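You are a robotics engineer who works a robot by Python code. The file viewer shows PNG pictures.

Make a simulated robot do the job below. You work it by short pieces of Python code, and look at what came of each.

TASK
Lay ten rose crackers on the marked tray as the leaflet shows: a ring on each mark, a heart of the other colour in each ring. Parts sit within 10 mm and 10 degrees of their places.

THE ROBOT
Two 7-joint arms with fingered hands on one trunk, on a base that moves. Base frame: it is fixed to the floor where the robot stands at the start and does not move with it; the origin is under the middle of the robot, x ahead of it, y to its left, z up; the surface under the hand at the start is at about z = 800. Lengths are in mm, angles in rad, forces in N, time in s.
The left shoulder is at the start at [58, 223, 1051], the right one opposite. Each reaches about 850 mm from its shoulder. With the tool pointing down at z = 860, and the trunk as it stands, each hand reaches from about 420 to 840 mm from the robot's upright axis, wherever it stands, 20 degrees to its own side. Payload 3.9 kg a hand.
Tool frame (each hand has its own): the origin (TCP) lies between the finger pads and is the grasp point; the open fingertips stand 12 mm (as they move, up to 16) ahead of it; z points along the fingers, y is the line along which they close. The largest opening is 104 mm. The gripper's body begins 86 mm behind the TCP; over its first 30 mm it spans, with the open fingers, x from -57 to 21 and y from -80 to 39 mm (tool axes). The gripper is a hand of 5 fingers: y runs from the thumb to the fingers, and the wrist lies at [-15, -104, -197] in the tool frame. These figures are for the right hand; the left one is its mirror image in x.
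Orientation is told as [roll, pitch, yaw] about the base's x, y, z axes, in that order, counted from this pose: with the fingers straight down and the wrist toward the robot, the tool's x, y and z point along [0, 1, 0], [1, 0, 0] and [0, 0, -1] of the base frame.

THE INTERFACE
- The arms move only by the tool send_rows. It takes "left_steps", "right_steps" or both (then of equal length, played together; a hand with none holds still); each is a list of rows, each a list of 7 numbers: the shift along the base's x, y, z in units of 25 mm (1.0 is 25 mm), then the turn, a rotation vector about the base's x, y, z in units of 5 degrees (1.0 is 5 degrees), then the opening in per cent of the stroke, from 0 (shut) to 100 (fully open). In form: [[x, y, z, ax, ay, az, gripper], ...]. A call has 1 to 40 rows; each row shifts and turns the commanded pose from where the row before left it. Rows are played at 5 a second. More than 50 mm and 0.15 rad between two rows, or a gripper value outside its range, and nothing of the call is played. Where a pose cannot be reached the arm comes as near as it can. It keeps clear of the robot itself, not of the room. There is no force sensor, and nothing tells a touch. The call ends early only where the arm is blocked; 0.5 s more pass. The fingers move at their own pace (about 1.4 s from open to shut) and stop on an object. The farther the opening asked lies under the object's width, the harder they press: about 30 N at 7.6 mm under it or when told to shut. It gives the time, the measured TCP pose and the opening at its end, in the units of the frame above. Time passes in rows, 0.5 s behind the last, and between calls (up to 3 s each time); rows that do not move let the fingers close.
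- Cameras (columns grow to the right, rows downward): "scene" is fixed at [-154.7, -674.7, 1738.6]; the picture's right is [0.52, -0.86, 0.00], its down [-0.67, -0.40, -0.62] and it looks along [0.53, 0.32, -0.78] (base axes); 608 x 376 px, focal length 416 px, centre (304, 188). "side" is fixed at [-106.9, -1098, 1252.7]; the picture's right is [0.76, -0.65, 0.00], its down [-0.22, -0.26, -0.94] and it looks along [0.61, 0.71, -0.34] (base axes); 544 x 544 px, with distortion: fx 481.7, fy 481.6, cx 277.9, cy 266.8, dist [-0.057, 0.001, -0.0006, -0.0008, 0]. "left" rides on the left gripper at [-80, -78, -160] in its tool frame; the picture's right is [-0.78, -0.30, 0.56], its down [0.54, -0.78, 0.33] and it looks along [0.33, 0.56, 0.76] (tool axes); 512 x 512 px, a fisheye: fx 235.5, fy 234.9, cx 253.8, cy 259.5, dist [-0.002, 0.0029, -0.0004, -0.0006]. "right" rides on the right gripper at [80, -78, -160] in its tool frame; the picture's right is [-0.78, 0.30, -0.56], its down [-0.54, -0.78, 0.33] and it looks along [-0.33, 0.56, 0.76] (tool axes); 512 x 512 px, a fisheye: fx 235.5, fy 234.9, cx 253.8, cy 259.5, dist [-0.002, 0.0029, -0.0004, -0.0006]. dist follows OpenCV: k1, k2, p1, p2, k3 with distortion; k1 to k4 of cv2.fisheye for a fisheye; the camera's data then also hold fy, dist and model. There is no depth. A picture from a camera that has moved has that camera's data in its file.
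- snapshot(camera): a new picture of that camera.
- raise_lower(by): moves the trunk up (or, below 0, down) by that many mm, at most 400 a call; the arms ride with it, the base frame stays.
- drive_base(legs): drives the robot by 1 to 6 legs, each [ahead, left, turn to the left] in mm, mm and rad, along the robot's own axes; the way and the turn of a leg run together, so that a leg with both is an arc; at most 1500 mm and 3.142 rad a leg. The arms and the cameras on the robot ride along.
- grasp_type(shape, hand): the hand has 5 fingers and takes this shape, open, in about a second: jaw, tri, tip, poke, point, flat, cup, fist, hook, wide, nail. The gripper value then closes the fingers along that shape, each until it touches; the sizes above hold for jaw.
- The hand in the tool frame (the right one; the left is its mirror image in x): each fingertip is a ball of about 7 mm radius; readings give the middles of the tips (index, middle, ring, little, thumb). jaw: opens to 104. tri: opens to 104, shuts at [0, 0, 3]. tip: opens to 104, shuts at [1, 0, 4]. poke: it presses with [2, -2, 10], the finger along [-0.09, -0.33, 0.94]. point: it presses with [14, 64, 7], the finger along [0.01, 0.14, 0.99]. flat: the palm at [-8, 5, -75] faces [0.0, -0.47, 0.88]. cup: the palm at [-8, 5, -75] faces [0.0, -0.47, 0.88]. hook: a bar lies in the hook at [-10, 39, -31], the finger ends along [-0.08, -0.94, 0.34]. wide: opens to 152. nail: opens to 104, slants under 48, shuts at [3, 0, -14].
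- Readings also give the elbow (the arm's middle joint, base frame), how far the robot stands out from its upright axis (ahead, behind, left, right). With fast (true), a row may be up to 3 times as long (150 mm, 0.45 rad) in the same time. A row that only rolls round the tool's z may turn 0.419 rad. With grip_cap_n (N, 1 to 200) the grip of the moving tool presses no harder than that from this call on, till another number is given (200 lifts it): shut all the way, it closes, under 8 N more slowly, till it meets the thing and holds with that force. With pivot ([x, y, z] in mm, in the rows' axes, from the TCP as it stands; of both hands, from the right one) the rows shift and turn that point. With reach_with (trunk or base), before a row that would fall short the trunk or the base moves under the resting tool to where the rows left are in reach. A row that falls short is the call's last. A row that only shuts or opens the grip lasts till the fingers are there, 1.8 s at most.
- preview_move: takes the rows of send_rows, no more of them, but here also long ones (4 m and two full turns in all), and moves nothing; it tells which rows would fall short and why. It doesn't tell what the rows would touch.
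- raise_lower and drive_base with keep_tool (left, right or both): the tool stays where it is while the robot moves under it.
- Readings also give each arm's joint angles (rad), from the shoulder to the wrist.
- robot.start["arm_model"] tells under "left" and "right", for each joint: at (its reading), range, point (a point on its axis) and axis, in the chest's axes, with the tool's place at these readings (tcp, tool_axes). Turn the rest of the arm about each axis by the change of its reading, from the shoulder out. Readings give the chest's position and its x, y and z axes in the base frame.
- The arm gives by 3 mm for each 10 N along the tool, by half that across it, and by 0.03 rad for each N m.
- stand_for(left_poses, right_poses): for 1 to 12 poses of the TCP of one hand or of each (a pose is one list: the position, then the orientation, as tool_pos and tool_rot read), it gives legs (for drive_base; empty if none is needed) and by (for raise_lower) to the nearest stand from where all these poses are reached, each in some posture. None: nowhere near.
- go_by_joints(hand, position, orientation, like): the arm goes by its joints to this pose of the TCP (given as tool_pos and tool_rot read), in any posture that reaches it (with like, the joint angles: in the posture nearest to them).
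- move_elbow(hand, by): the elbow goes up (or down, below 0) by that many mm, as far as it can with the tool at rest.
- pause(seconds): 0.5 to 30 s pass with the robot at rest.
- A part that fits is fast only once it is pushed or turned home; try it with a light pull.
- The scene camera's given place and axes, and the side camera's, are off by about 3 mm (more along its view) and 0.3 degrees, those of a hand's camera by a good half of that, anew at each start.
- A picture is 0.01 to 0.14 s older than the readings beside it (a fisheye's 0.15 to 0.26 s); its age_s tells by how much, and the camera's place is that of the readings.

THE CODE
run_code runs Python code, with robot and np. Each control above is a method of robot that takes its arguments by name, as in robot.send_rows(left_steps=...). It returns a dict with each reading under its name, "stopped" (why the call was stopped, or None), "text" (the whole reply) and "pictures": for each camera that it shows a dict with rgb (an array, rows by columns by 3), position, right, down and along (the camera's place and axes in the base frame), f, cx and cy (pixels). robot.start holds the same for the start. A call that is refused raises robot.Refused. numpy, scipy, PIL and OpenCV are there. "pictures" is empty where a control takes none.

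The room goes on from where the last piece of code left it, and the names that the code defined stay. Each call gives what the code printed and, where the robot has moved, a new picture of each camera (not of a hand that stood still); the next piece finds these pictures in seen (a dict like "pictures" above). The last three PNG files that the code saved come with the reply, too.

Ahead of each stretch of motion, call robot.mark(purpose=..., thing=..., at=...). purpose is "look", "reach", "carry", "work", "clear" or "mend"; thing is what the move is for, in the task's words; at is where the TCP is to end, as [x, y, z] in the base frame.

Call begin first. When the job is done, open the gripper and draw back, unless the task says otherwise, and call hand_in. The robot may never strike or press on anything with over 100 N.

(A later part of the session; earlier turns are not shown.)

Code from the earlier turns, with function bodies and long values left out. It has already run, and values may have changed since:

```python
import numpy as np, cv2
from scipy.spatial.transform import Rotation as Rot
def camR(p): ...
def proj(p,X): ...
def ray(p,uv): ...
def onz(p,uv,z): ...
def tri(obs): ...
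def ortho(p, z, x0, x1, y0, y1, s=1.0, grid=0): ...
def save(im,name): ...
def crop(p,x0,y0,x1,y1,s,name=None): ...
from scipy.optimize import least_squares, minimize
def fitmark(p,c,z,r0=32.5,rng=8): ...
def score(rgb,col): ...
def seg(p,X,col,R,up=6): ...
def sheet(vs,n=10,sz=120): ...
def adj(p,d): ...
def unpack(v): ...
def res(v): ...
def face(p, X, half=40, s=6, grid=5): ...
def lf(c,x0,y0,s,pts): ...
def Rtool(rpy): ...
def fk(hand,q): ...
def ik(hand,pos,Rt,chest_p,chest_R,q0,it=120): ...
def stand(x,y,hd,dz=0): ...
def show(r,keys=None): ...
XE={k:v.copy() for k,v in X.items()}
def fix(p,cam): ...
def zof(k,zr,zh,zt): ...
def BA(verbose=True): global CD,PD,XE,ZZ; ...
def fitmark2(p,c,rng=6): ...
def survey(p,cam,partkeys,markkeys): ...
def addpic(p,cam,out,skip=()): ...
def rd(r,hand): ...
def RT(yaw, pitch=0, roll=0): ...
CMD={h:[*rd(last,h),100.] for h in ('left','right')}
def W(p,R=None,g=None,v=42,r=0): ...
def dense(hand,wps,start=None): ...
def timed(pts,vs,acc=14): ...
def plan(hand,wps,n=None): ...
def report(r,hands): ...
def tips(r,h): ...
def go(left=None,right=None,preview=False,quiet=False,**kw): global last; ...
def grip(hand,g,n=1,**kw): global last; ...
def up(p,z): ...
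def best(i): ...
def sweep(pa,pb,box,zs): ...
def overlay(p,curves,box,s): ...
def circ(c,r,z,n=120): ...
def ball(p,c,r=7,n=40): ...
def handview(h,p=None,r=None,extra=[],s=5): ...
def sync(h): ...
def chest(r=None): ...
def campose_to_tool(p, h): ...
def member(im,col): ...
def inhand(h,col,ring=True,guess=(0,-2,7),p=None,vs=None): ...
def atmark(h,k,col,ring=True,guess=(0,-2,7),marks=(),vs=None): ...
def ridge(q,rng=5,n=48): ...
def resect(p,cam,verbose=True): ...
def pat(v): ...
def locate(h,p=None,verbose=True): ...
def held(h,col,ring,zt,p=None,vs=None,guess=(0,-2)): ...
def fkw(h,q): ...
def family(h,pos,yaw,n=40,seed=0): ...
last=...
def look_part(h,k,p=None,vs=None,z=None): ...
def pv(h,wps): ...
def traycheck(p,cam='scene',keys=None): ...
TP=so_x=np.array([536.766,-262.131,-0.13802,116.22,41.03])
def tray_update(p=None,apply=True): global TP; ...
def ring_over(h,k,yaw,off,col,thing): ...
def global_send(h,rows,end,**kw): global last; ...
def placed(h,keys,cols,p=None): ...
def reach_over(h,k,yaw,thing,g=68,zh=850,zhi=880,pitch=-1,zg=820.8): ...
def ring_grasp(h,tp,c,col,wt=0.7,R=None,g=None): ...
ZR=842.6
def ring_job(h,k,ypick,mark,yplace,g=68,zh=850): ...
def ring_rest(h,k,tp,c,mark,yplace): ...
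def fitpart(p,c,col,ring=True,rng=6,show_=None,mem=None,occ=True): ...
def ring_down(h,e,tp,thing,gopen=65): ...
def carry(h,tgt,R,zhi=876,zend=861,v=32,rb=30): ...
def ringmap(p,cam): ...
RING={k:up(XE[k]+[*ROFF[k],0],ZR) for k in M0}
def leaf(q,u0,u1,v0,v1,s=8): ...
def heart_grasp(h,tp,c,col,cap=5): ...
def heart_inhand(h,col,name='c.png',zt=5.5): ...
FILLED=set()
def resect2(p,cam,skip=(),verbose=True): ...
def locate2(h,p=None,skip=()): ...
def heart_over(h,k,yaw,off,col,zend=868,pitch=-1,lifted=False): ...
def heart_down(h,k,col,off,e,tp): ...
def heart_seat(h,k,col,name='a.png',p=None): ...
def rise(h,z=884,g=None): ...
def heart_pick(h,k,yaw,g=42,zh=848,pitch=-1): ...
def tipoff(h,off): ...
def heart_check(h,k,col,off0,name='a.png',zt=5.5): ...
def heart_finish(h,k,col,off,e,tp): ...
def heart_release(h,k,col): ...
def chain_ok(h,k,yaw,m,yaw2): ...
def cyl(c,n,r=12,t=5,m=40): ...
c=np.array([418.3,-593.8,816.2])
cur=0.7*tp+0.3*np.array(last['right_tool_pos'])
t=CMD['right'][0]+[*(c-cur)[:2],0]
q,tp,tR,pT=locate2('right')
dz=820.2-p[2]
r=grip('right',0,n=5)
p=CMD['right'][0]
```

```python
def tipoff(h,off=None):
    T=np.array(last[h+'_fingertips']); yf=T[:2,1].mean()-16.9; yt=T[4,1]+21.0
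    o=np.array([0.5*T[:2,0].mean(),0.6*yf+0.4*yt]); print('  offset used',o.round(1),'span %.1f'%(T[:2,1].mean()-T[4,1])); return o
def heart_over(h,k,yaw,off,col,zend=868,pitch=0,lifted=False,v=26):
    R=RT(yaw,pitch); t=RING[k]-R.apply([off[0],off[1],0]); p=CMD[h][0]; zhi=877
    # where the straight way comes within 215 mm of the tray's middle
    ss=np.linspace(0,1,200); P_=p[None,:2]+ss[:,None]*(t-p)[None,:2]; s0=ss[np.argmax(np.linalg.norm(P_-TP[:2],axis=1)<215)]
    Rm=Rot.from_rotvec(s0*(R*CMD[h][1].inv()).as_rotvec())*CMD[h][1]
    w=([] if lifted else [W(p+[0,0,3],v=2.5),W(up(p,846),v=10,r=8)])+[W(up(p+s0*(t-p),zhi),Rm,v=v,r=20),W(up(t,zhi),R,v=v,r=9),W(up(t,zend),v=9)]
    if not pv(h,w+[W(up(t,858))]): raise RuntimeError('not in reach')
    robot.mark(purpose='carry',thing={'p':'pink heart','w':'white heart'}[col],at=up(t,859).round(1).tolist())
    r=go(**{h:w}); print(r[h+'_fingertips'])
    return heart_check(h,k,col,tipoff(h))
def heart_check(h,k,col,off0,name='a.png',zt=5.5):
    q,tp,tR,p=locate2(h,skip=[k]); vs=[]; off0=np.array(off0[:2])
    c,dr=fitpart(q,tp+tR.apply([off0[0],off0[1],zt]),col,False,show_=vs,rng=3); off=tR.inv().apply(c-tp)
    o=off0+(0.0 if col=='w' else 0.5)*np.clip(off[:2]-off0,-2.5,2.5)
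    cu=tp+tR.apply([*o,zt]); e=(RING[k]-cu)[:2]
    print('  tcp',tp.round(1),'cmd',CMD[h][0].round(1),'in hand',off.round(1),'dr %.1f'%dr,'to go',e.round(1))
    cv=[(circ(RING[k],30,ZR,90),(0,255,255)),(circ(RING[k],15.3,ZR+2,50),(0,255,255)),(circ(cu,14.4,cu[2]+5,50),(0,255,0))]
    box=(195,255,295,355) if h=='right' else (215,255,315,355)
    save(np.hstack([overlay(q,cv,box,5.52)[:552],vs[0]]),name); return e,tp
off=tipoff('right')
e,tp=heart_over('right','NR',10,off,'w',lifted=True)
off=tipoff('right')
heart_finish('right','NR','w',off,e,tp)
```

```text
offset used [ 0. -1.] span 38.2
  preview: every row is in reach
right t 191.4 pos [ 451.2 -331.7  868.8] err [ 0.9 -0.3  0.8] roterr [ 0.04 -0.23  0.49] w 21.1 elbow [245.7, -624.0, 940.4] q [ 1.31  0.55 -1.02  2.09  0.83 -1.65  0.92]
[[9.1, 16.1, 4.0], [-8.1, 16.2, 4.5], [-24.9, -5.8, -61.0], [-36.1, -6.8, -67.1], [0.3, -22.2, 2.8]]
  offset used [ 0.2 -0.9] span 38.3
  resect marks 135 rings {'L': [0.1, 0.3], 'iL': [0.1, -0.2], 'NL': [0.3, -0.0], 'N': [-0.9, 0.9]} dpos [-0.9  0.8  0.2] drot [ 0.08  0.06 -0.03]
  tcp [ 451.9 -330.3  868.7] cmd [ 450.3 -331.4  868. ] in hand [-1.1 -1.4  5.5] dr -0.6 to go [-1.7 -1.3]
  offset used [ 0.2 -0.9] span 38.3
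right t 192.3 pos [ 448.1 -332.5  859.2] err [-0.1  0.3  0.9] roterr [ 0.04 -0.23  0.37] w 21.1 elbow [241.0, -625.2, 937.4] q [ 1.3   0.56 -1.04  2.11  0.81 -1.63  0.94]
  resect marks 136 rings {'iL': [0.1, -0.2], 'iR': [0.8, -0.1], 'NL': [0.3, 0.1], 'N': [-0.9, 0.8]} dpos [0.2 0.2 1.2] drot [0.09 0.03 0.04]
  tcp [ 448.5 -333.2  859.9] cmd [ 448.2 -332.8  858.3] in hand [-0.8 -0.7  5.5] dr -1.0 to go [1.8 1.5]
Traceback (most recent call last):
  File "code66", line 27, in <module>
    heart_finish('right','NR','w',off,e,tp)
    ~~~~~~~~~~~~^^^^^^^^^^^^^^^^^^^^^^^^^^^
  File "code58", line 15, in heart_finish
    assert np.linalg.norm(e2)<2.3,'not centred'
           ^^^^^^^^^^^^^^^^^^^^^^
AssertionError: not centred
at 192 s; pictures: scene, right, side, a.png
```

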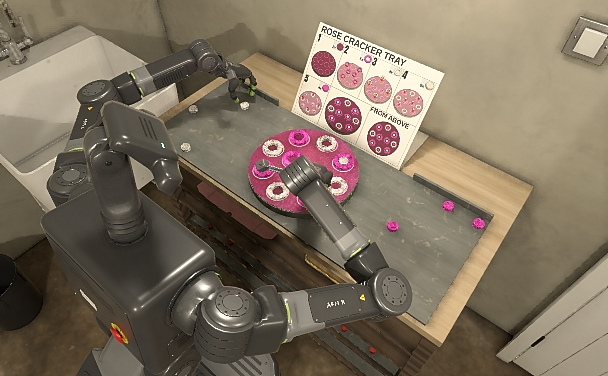

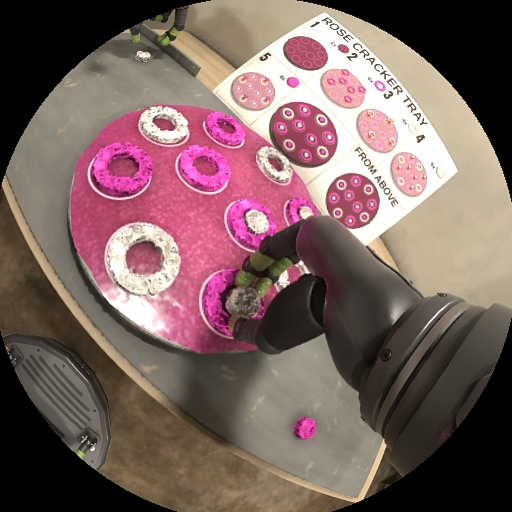

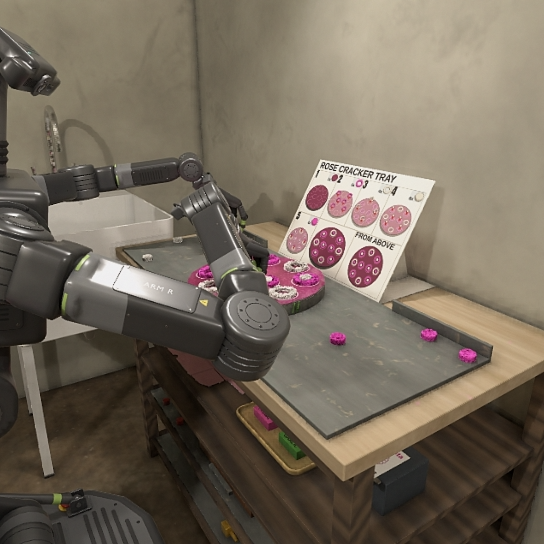

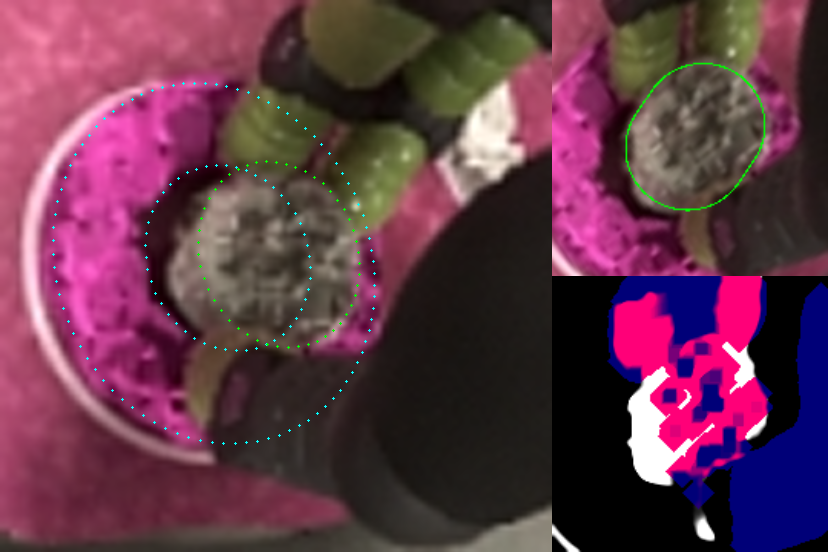

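```python
def trim(h,k,col,e):
    p=CMD[h][0]; d=np.array([*e,0]); global_send(h,[[*(d/25),0,0,0,CMD[h][2]]],[p+d,CMD[h][1],CMD[h][2]])
    return heart_check(h,k,col,tipoff(h))
e2,tp=trim('right','NR','w',[1.3,1.3])
assert np.linalg.norm(e2)<2.0
heart_release('right','NR','w')
```

```text
right t 192.7 pos [ 449.1 -331.4  858.2] err [-0.4  0.1 -0.1] roterr [ 0.04 -0.23  0.49] w 21.0 elbow [241.0, -625.2, 937.4] q [ 1.3   0.56 -1.04  2.1   0.81 -1.63  0.94]
  offset used [ 0.4 -0.8] span 38.5
  resect marks 133 rings {'L': [0.3, 0.4], 'iL': [0.1, -0.2], 'NL': [0.3, 0.0], 'N': [-1.0, 0.9]} dpos [-0.9 -0.5 -0.3] drot [ 0.16 -0.01 -0.02]
  tcp [ 448.1 -332.6  859.1] cmd [ 449.5 -331.5  858.3] in hand [-0.4 -0.5  5.5] dr -1.0 to go [2.1 0.8]
Traceback (most recent call last):
  File "code67", line 6, in <module>
    assert np.linalg.norm(e2)<2.0
           ^^^^^^^^^^^^^^^^^^^^^^
AssertionError
at 193 s; pictures: scene, side, a.png
```

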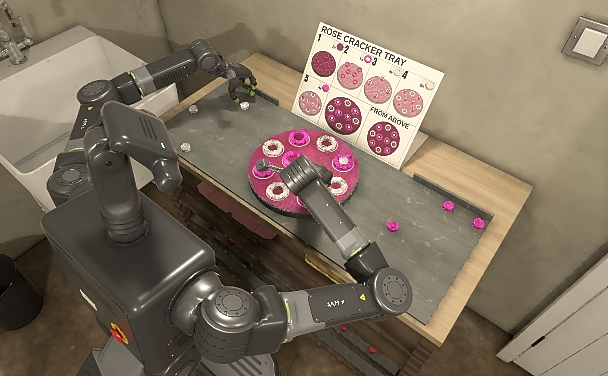

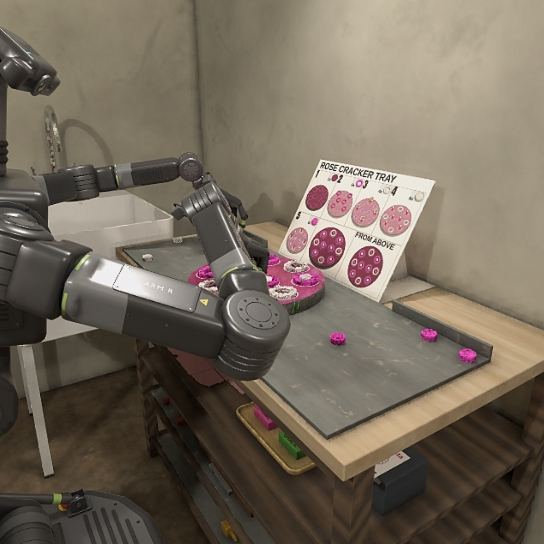

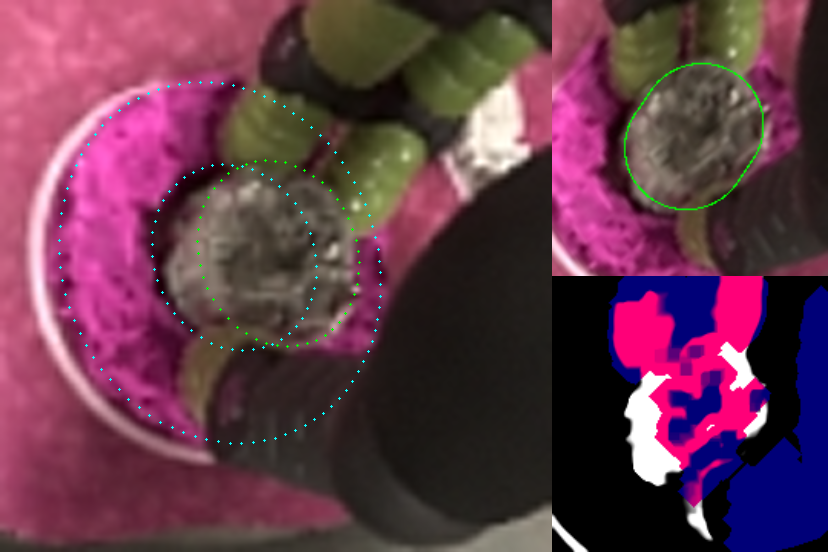

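```python
def heart_release(h,k,col):
    thing={'p':'pink heart','w':'white heart'}[col]
    robot.mark(purpose='clear',thing=thing,at=up(CMD[h][0],884).round(1).tolist())
    r=grip(h,33)
    if r[h+'_gripper_width']<28: r=grip(h,33,n=2)
    assert r[h+'_gripper_width']>28
    p=CMD[h][0]; go(**{h:[W(p+[0,0,8],g=33,v=10,r=3),W(up(p,884),g=42,v=20)]}); FILLED.add(k)
    heart_seat(h,k,col,'b.png')
heart_release('right','NR','w')
```

```text
right t 194.4 pos [ 449.7 -331.5  858.8] err [ 0.2 -0.   0.5] roterr [ 0.06 -0.34  0.49] w 37.0 elbow [240.2, -625.9, 937.7] q [ 1.3   0.56 -1.05  2.1   0.81 -1.63  0.94]
right t 195.6 pos [ 448.8 -332.4  884.3] err [-0.7 -0.9  0.3] roterr [ 0.04 -0.23  0.49] w 42.3 elbow [252.1, -621.1, 951.3] q [ 1.35  0.55 -1.01  2.1   0.87 -1.68  0.94]
  resect marks 138 rings {'L': [0.2, 0.4], 'iL': [-0.2, -0.2], 'NL': [0.2, -0.0], 'N': [-1.1, 0.9]} dpos [ 0.2 -0.4  0.4] drot [ 0.17 -0.02  0.08]
  heart vs ring [0.1 0.5] dr -1.5
at 196 s; pictures: scene, right, side, b.png
```

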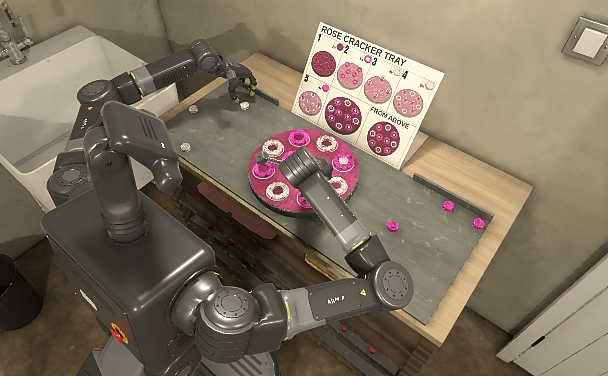

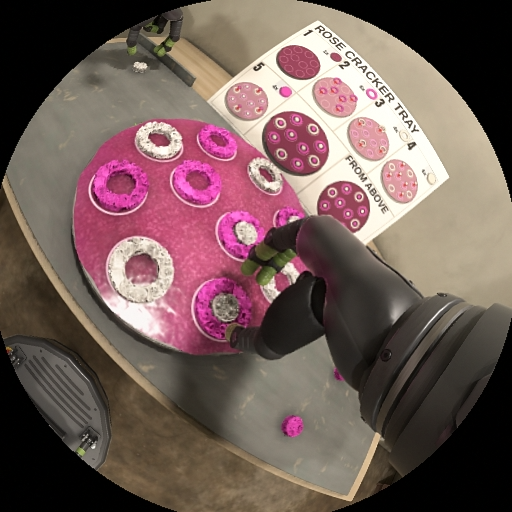

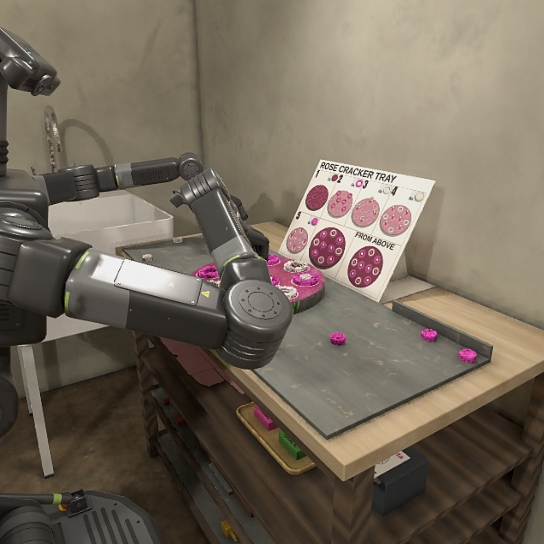

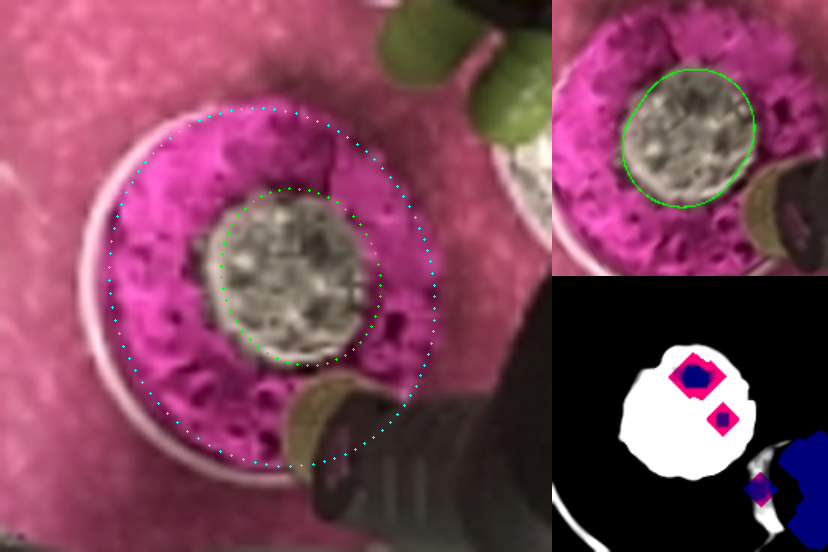

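```python
RING['N']=RING['N']+[-0.7,0.7,0]; RING['R']=RING['R']+[-0.8,-0.5,0]
q,tp,tR,c=reach_over('right','ph2',0,'pink heart',g=42,zh=856,zhi=884,pitch=0)
def heart_grasp(h,tp,c,col,R=None):
    rp=np.array(last[h+'_tool_pos']); cur=0.8*tp+0.2*rp
    zc=0.4*tp[2]+0.4*rp[2]+0.2*CMD[h][0][2]
    t=CMD[h][0]+np.array([*(c-cur)[:2],819.9-zc])
    go(**{h:[W(t+[0,0,14],R,v=20,r=5),W(t,v=6)]})
    r=grip(h,0,n=7,grip_cap_n=3); print(r[h+'_fingertips'])
    if r[h+'_gripper_width']>24.5: r=grip(h,0,n=3); print(r[h+'_fingertips'])
    off,p=heart_inhand(h,col,'c.png'); return tipoff(h)
vs=[]; q,tp,tR,c=look_part('left','wh1',vs=vs); save(np.hstack(vs),'b.png')
robot.mark(purpose='reach',thing='white heart',at=up(c,820.5).round(1).tolist())
off=heart_grasp('left',tp,c,'w',R=RT(-15,0))
```

```text
preview: every row is in reach
right t 198.4 pos [ 496.5 -562.5  855.3] err [ 0.1 -0.2 -0.7] roterr [-0.29  0.11  0.34] w 42.3 elbow [136.3, -714.0, 962.3] q [ 1.2   0.99 -0.84  1.84  1.01 -1.35  0.54]
  resect n 54 rms 0.12 dpos [-0.3 -0.6  0.2] drot [ 0.05  0.14 -0.18]
  tcp [ 495.4 -563.4  856. ] cmd [ 496.4 -562.3  856. ] ph2 [ 496.2 -562.3  816.2] vs map [-0.3 -0.   0. ] dr -0.2
few mark points 0
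  tcp [693.9  65.5 856.5] cmd [694.7  63.9 858. ] wh1 [694.7  64.4 816.2] vs map [0.  0.5 0. ] dr 0.3
left t 199.7 pos [695.   64.2 821.2] err [-0.3  1.5  0.3] roterr [-0.18 -0.25  0.1 ] w 43.7 elbow [311.5, 223.4, 1011.4] q [ 1.54  0.9  -1.34  1.24  1.28 -0.97  0.25]
left t 201.6 pos [694.6  64.2 821.3] err [-0.7  1.5  0.4] roterr [0.  0.  0.1] w 20.9 elbow [317.2, 225.5, 1012.2] q [ 1.55  0.9  -1.34  1.23  1.28 -0.97  0.25]
[[-9.0, 15.5, 3.2], [8.7, 16.4, 3.8], [24.6, -6.7, -60.1], [35.4, -7.7, -64.8], [-0.6, -22.9, 3.0]]
  in hand [ 0.7 -0.6  5.5] dr -0.3
  offset used [-0.1 -1.3] span 38.8
at 202 s; pictures: scene, right, left, side, a.png, b.png, c.png
```

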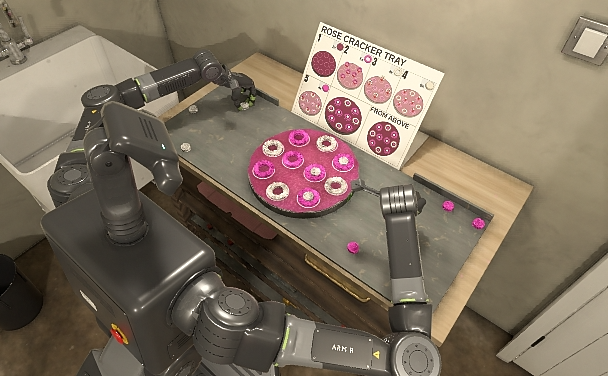

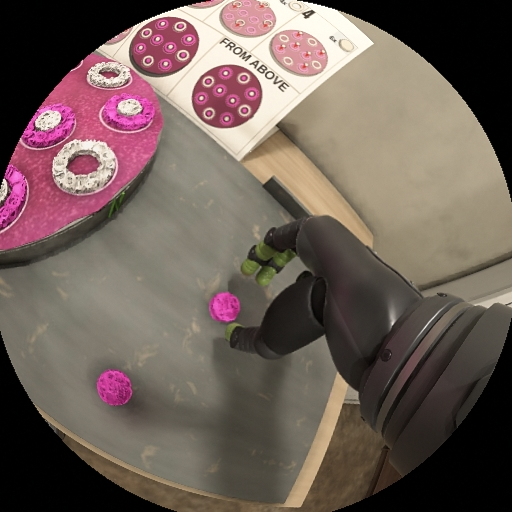

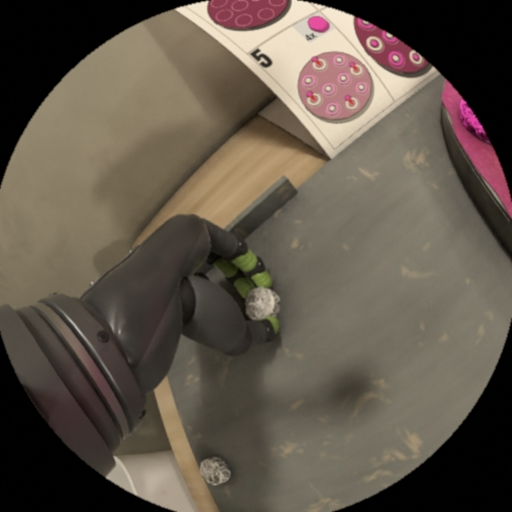

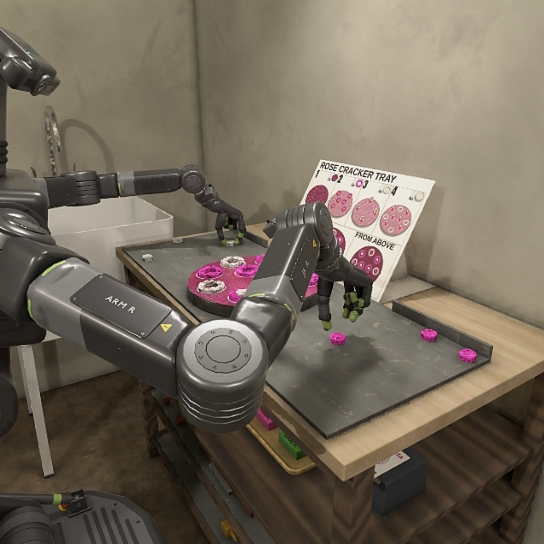

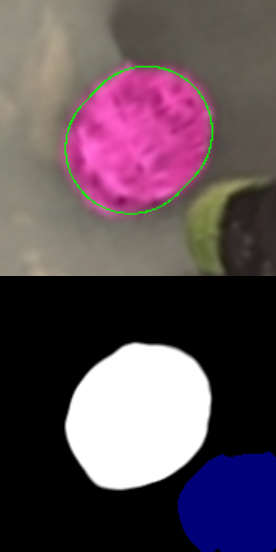

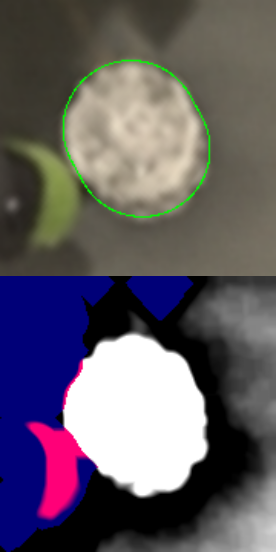

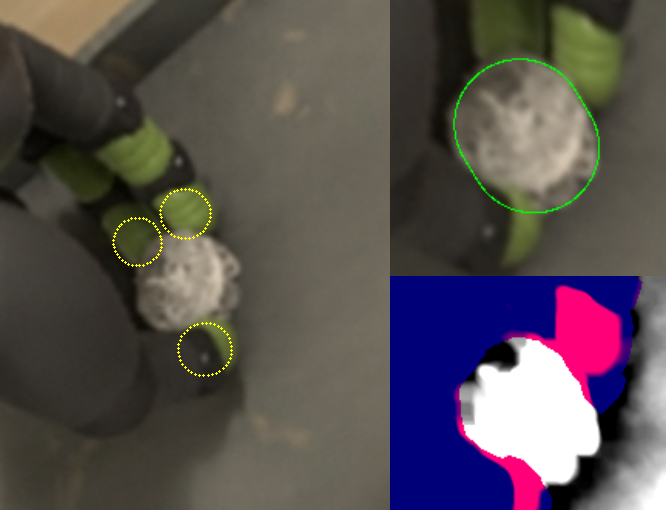

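```python
BIAS={'left':np.array([0.6,0.6]),'right':np.array([-0.4,0.3])}
_tipoff=tipoff
def tipoff(h,off=None): return _tipoff(h)+BIAS[h]
def heart_finish(h,k,col,e,tp):
    assert np.linalg.norm(e)<6 and 16<last[h+'_gripper_width']<26
    fw=CMD[h][1].apply([0,1,0])[:2]
    e2,tp=heart_down(h,k,col,tipoff(h),0.7*(e-0.6*fw),tp)
    assert np.linalg.norm(e2-0.6*fw)<2.4,'not centred'
    heart_release(h,k,col)
off=tipoff('left')
e,tp=heart_over('left','FL',-18,off,'w')
heart_finish('left','FL','w',e,tp)
```

```text
offset used [-0.1 -1.3] span 38.8
  preview: every row is in reach
left t 205.7 pos [ 636.3 -187.4  867.5] err [ 0.8  0.3 -0.5] roterr [-0.24  0.02  0.3 ] w 21.1 elbow [376.9, 115.5, 1038.2] q [ 1.69  0.52 -1.44  1.46  1.05 -1.21  0.84]
[[-9.0, 15.5, 3.2], [8.7, 16.4, 3.8], [25.0, -6.8, -60.8], [35.8, -6.9, -66.5], [-0.1, -21.9, 3.4]]
  offset used [-0.1 -0.9] span 37.8
  resect marks 97 rings {'F': [-0.1, -0.1], 'FR': [2.1, -0.3], 'L': [-0.5, 0.1], 'iL': [-0.1, 0.1], 'iR': [-0.6, -0.5]} dpos [-0.  -0.6  0.2] drot [ 0.   -0.03  0.05]
  tcp [ 634.9 -190.4  867.4] cmd [ 635.5 -187.7  868. ] in hand [ 1.4 -0.7  5.5] dr -0.1 to go [0.1 2.9]
  offset used [-0.1 -0.9] span 37.8
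left t 206.6 pos [ 635.2 -185.4  858.9] err [ 0.1  0.1 -0.7] roterr [-0.24  0.02  0.3 ] w 21.1 elbow [378.3, 116.9, 1034.9] q [ 1.67  0.53 -1.44  1.47  1.03 -1.2   0.84]
  resect marks 98 rings {'F': [-0.0, -0.2], 'FR': [2.2, -0.3], 'L': [-0.5, 0.2], 'iL': [-0.1, -0.0], 'iR': [-0.7, -0.6]} dpos [-0.1  0.6  1.7] drot [-0.06 -0.04 -0.06]
  tcp [ 634.6 -185.9  861.5] cmd [ 635.1 -185.5  859.6] in hand [ 1.4 -0.6  5.5] dr -0.1 to go [ 0.5 -1.6]
left t 208.1 pos [ 635.1 -185.7  858.6] err [-0.  -0.2 -1. ] roterr [-0.18 -0.    0.24] w 34.3 elbow [376.8, 121.5, 1031.2] q [ 1.67  0.53 -1.44  1.47  1.03 -1.2   0.84]
left t 209.1 pos [ 634.1 -185.4  882.5] err [-1.   0.1 -1.5] roterr [-0.22 -0.11  0.24] w 42.7 elbow [377.5, 118.8, 1040.9] q [ 1.7   0.53 -1.42  1.47  1.07 -1.24  0.82]
  resect marks 100 rings {'F': [-0.1, -0.2], 'FR': [2.2, -0.3], 'iL': [-0.0, 0.2], 'iR': [-0.6, -0.4]} dpos [-0.2 -1.  -2.9] drot [ 0.05 -0.06  0.09]
  heart vs ring [ 1.2 -0.6] dr -1.3
at 209 s; pictures: scene, left, side, a.png, b.png
```

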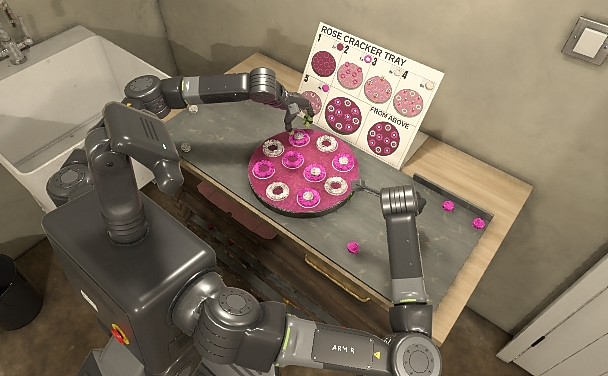

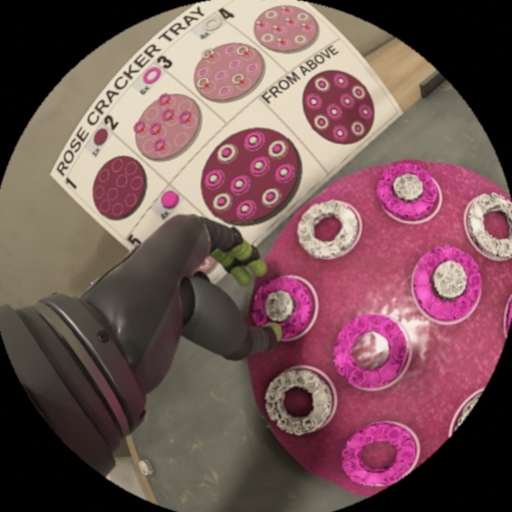

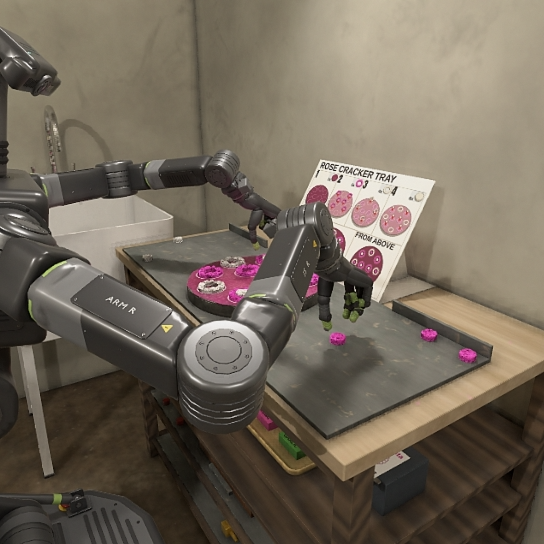

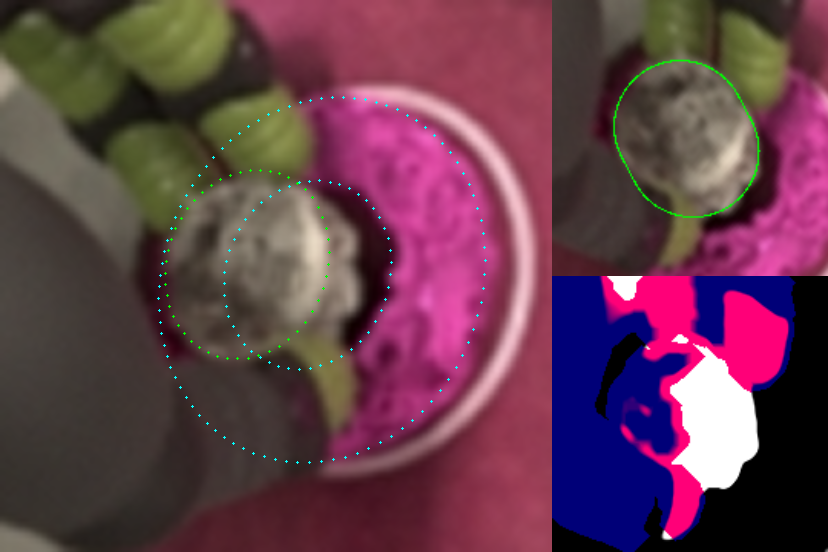

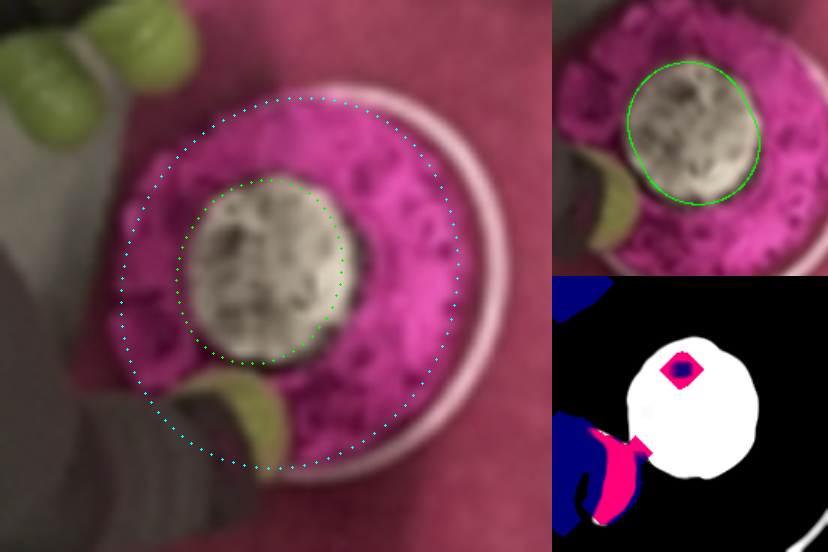

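```python
RING['FR']=RING['FR']+[1.8,-0.3,0]
_plan=plan; SETTLE=[0]
def plan(hand,wps,n=None):
    rows,end,S=_plan(hand,wps)
    return rows+[[0,0,0,0,0,0,rows[-1][6]]]*SETTLE[0],end,S
_ho=heart_over
def heart_over(*a,**k):
    SETTLE[0]=2
    try: return _ho(*a,**k)
    finally: SETTLE[0]=0
def heart_finish(h,k,col,e,tp):
    assert np.linalg.norm(e)<6 and 16<last[h+'_gripper_width']<26
    fw=CMD[h][1].apply([0,1,0])[:2]
    e2,tp=heart_down(h,k,col,tipoff(h),0.8*(e-0.6*fw),tp)
    assert np.linalg.norm(e2-0.6*fw)<2.4,'not centred'
    heart_release(h,k,col)
def heart_pick(h,k,yaw,g=42,zh=848):
    col=k[0]; thing={'p':'pink heart','w':'white heart'}[col]
    SETTLE[0]=1
    try: q,tp,tR,c=reach_over(h,k,yaw,thing,g=g,zh=zh,zhi=884,pitch=0)
    finally: SETTLE[0]=0
    assert np.linalg.norm((c-XE[k])[:2])<5 and np.linalg.norm((c-tp)[:2])<6
    off=heart_grasp(h,tp,c,col)
    T=np.array(last[h+'_fingertips']); assert 36.6<T[:2,1].mean()-T[4,1]<41,'odd span'
    return off
assert chain_ok('left','wh2',-15,'iL',-20)
off=heart_pick('left','wh2',-15)
e,tp=heart_over('left','iL',-20,off,'w')
heart_finish('left','iL','w',e,tp)
```

```text
preview: every row is in reach
  preview: every row is in reach
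left t 213.0 pos [591.9 203.2 845.8] err [ 0.2  1.8 -2.2] roterr [-0.04  0.07  0.1 ] w 42.7 elbow [198.3, 314.8, 1034.5] q [ 1.54  1.36 -1.35  1.52  1.5  -0.95  0.05]
few mark points 0
  tcp [591.6 202.6 844.7] cmd [591.7 201.4 848. ] wh2 [590.7 202.5 816.2] vs map [-1.   1.1  0. ] dr 0.6
left t 214.3 pos [590.9 201.7 821.6] err [ 0.2  0.5 -0.5] roterr [-0.04  0.07  0.1 ] w 42.6 elbow [200.0, 314.8, 1036.6] q [ 1.49  1.35 -1.36  1.52  1.49 -0.88  0.05]
left t 216.1 pos [590.6 201.8 821.9] err [-0.1  0.6 -0.2] roterr [-0.04  0.07  0.1 ] w 19.4 elbow [196.9, 317.3, 1034.5] q [ 1.49  1.36 -1.36  1.52  1.49 -0.88  0.05]
[[-9.0, 15.3, 3.2], [8.0, 16.9, 4.0], [24.9, -6.6, -59.6], [35.6, -8.5, -64.9], [0.1, -21.6, 3.0]]
  in hand [ 2.4 -0.6  5.5] dr 1.0
  offset used [-0.2 -0.7] span 37.7
  preview: every row is in reach
left t 221.5 pos [ 548.1 -218.4  867.1] err [-0.4  0.8 -0.9] roterr [-0.33 -0.06  0.06] w 19.3 elbow [373.4, 126.0, 1033.2] q [ 1.68  0.55 -1.44  1.79  0.98 -1.34  1.06]
[[-9.0, 15.3, 3.2], [8.0, 16.9, 4.0], [24.9, -6.6, -59.6], [36.4, -7.4, -66.1], [-0.1, -19.3, 3.4]]
  offset used [-0.2  0.2] span 35.4
  resect marks 124 rings {'F': [0.5, 0.1], 'FR': [0.6, 0.1], 'iR': [0.2, -0.2], 'R': [0.6, 0.5], 'NL': [-0.1, -0.1], 'N': [0.8, 0.1], 'NR': [0.1, 0.2]} dpos [ 1.  -3.   0.2] drot [ 0.1 -0.1 -0. ]
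  tcp [ 547.8 -220.6  868. ] cmd [ 548.5 -219.2  868. ] in hand [2.3 0.4 5.5] dr 0.1 to go [-0.1  1.8]
  offset used [-0.2  0.2] span 35.4
left t 222.3 pos [ 547.9 -216.6  859. ] err [-0.1  1.  -0.3] roterr [-0.33 -0.06  0.06] w 19.3 elbow [374.2, 125.2, 1032.6] q [ 1.66  0.56 -1.44  1.79  0.96 -1.33  1.07]
  resect marks 124 rings {'F': [0.6, -0.0], 'FR': [0.7, 0.1], 'iR': [0.3, -0.4], 'R': [0.5, 0.4], 'NL': [-0.2, -0.1], 'N': [0.7, -0.2], 'NR': [0.1, 0.1]} dpos [-0.   0.4  1.9] drot [ 0.22 -0.02  0.04]
  tcp [ 547.4 -217.   860.3] cmd [ 548.  -217.6  859.3] in hand [2.5 0.3 5.5] dr 0.2 to go [ 0.2 -1.8]
left t 223.9 pos [ 547.7 -216.5  858.5] err [-0.3  1.1 -0.8] roterr [-0.29  0.04  0.06] w 37.9 elbow [371.6, 124.9, 1028.7] q [ 1.66  0.56 -1.44  1.79  0.96 -1.33  1.07]
left t 225.0 pos [ 548.3 -217.5  882.2] err [ 0.3  0.1 -1.8] roterr [-0.33 -0.06  0.06] w 44.3 elbow [375.0, 123.9, 1040.1] q [ 1.69  0.55 -1.42  1.78  1.01 -1.36  1.05]
  resect marks 127 rings {'F': [0.3, -0.2], 'FR': [0.5, 0.1], 'iR': [0.2, -0.2], 'R': [0.5, 0.6], 'NL': [-0.1, -0.2], 'N': [0.8, -0.0], 'NR': [0.1, 0.2]} dpos [0.4 0.2 0.1] drot [ 0.06 -0.06  0.05]
  heart vs ring [2.7 2.6] dr -0.0
at 225 s; pictures: scene, left, side, c.png, a.png, b.png
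```

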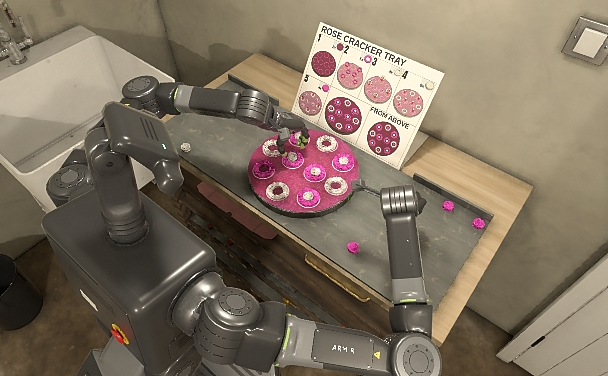

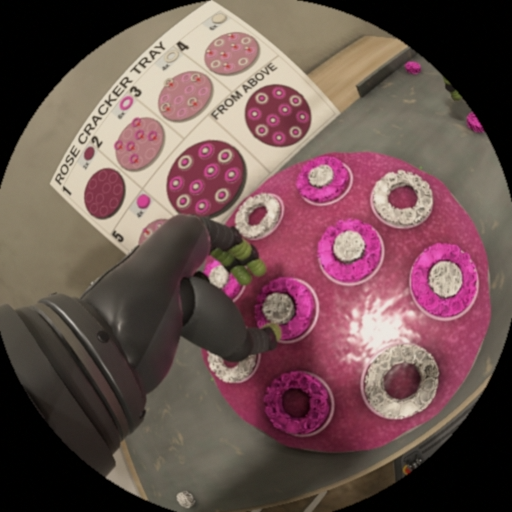

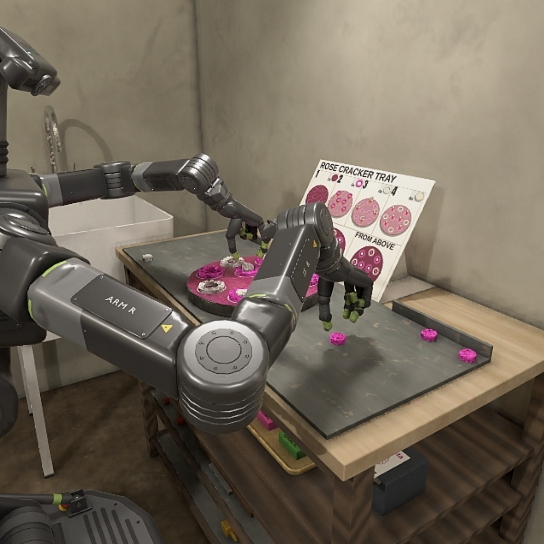

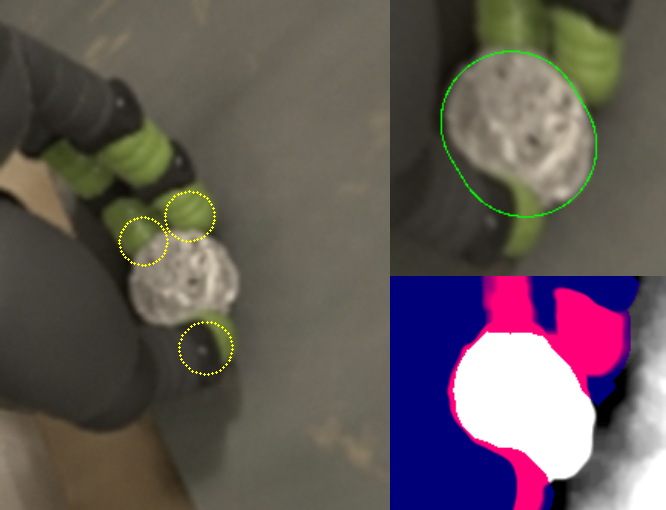

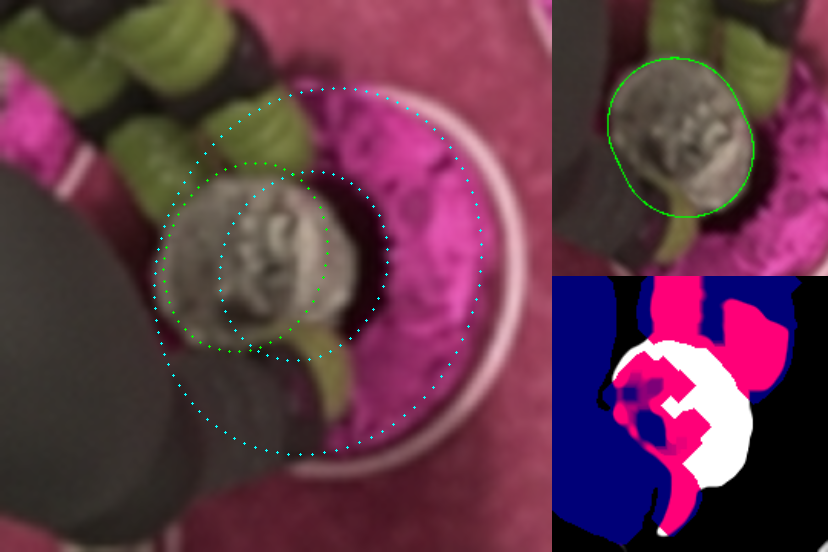

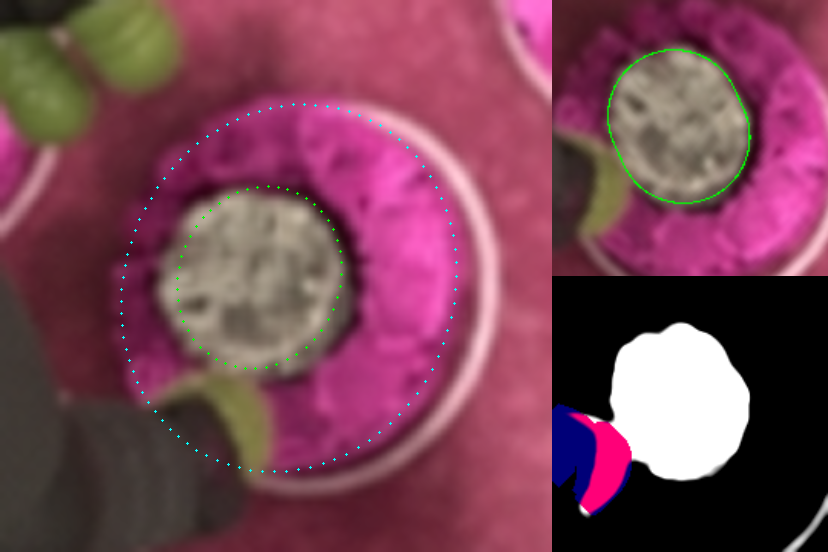

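```python
S7={c:robot.snapshot(camera=c)['pictures'][c] for c in ('scene','side','right','left')}
Q7={c:(fix(S7[c],c) if c in('scene','side') else resect2(S7[c],c,verbose=False)) for c in S7}
rows_=[]
for k in ['iL','FL','iR']:
    rows_.append(np.hstack([face(Q7[c],up(RING[k],846),36,4) for c in Q7]))
save(np.vstack(rows_),'a.png')
```

```text
at 225 s; pictures: a.png
```

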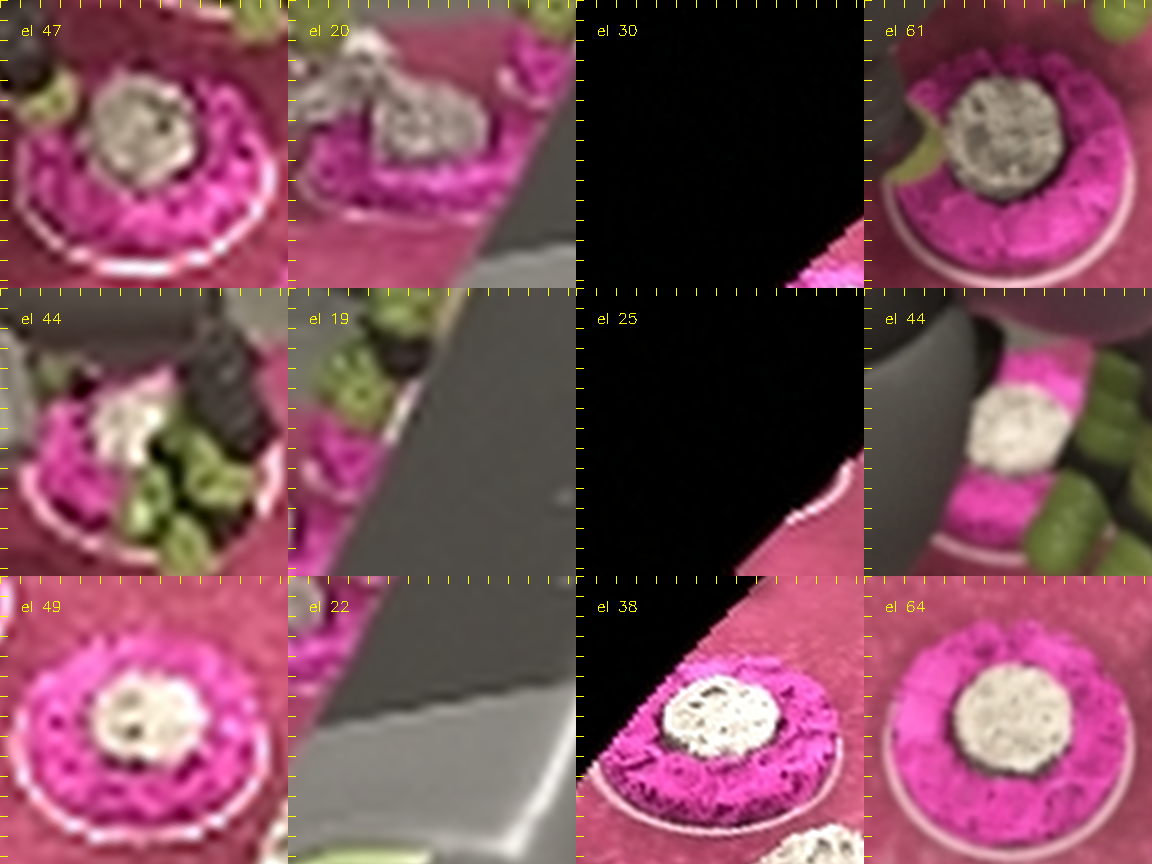

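```python
def disc(c,az,tilt,r=14,hb=-6,ht=6.3,m=48):
    d=np.array([np.cos(np.radians(az)),np.sin(np.radians(az)),0]); ax=np.cross(d,[0,0,1.]); R=Rot.from_rotvec(ax*np.radians(tilt))
    a=np.linspace(0,2*np.pi,m,endpoint=False); e=np.stack([np.cos(a),np.sin(a),0*a],-1)*r
    return c+R.apply(e+[0,0,ht]),c+R.apply(e*0.9+[0,0,hb])
def facepx(q,X0,P,half=36,s=4):
    o=np.asarray(q['position']); a=X0-o; L=np.linalg.norm(a); a/=L; u=np.cross(a,[0,0,1]); u/=np.linalg.norm(u); w=np.cross(u,a)
    d=P-o; d=d*(L/(d@a))[:,None]-a*L; return np.stack([half*s+s*(d@u),half*s-s*(d@w)],-1)
X0=up(RING['iL'],846)
# outline points read from the enlarged views (4 px per mm)
pts={'scene':[(85,128),(100,90),(135,73),(175,88),(197,125),(185,170),(150,186),(105,170)],
     'side':[(372-288,105),(385-288,84),(420-288,80),(460-288,92),(487-288,118),(484-288,142),(374-288,145)],
     'left':[(945-864,135),(962-864,92),(1000-864,75),(1045-864,90),(1064-864,135),(1050-864,178),(1005-864,198),(962-864,180)]}
def f(v):
    top,bot=disc(np.array([X0[0]+v[0],X0[1]+v[1],v[2]]),v[3],v[4]); o=[]
    for c in pts:
        hull=cv2.convexHull(facepx(Q7[c],X0,np.vstack([top,bot])).astype(np.float32))
        o+=[cv2.pointPolygonTest(hull,(float(x),float(y)),True)/4 for x,y in pts[c]]
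    return np.array(o+[(v[2]-(838.2+12*np.sin(np.radians(v[4]))+6*np.cos(np.radians(v[4]))))*0.7])
so=least_squares(f,[1,3,847.5,75,19],diff_step=None,x_scale=[1,1,1,10,3],jac='3-point',method='trf') 
so=minimize(lambda v:np.sum(f(v)**2),[1,3,847.5,75,19],method='Nelder-Mead',options=dict(initial_simplex=np.array([1,3,847.5,75,19])+np.vstack([np.zeros(5),np.diag([1,1,1,15,4])])))
print(so.x.round(1),so.fun)
v=so.x; top,bot=disc(np.array([X0[0]+v[0],X0[1]+v[1],v[2]]),v[3],v[4]); ims=[]
for c in pts:
    im=face(Q7[c],X0,36,6)
    for P_,col in ((top,(0,255,0)),(bot,(0,255,255))):
        for u in facepx(Q7[c],X0,P_,36,6): cv2.circle(im,(int(u[0]),int(u[1])),1,col,-1)
    ims.append(im)
save(np.hstack(ims),'a.png'); HT=v.copy()
```

```text
[ -0.9   1.1 849.5 108.1  23.2] 13.257468595697837
at 225 s; pictures: a.png
```

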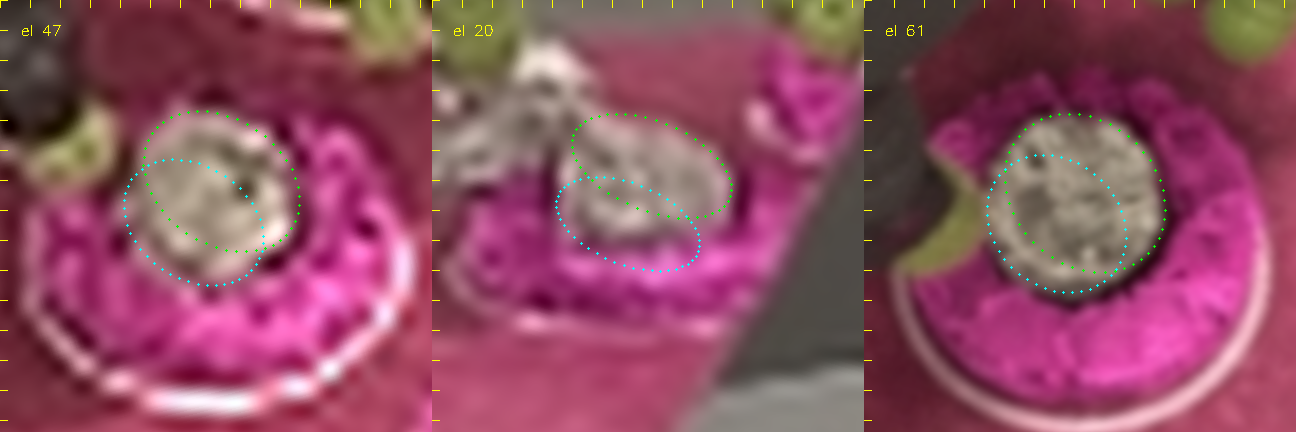

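```python
pts2={'left':[(x-864,y) for x,y in [(995,190),(1015,140),(1060,114),(1120,125),(1160,170),(1160,230),(1125,275),(1075,280),(1020,250)]],
'scene':[(135,170),(165,118),(215,112),(270,135),(297,185),(285,240),(235,268),(170,250)],
'side':[(x-432,y) for x,y in [(562,135),(590,112),(650,122),(705,145),(730,180),(715,212),(650,205),(590,175)]]}
def f2(v):
    top,_=disc(np.array([X0[0]+v[0],X0[1]+v[1],v[2]]),v[3],v[4],r=14.2,ht=0,m=90); o=[]
    for c in pts2:
        hull=cv2.convexHull(facepx(Q7[c],X0,top,36,6).astype(np.float32))
        o+=[cv2.pointPolygonTest(hull,(float(x),float(y)),True)/6 for x,y in pts2[c]]
    return np.sum(np.square(o))
x0=np.array([0,1,853,75,20.]); so=minimize(f2,x0,method='Nelder-Mead',options=dict(maxiter=3000,initial_simplex=x0+np.vstack([np.zeros(5),np.diag([1,1,1,15,4])]))); print(so.x.round(1),so.fun)
v=so.x; top,_=disc(np.array([X0[0]+v[0],X0[1]+v[1],v[2]]),v[3],v[4],r=14.2,ht=0); ims=[]
for c in pts2:
    im=face(Q7[c],X0,36,6)
    for u in facepx(Q7[c],X0,top,36,6): cv2.circle(im,(int(u[0]),int(u[1])),1,(0,255,0),-1)
    ims.append(im)
save(np.hstack(ims),'a.png'); HT=v.copy(); print(last['left_fingertips'])
```

```text
[ -1.8  -1.5 856.2  94.9  20.2] 19.64684789677089
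[[-8.9, 29.4, 4.2], [8.4, 29.8, 3.8], [23.6, -6.9, -55.0], [36.7, -8.2, -61.8], [0.7, -29.6, 1.8]]
at 225 s; pictures: a.png
```

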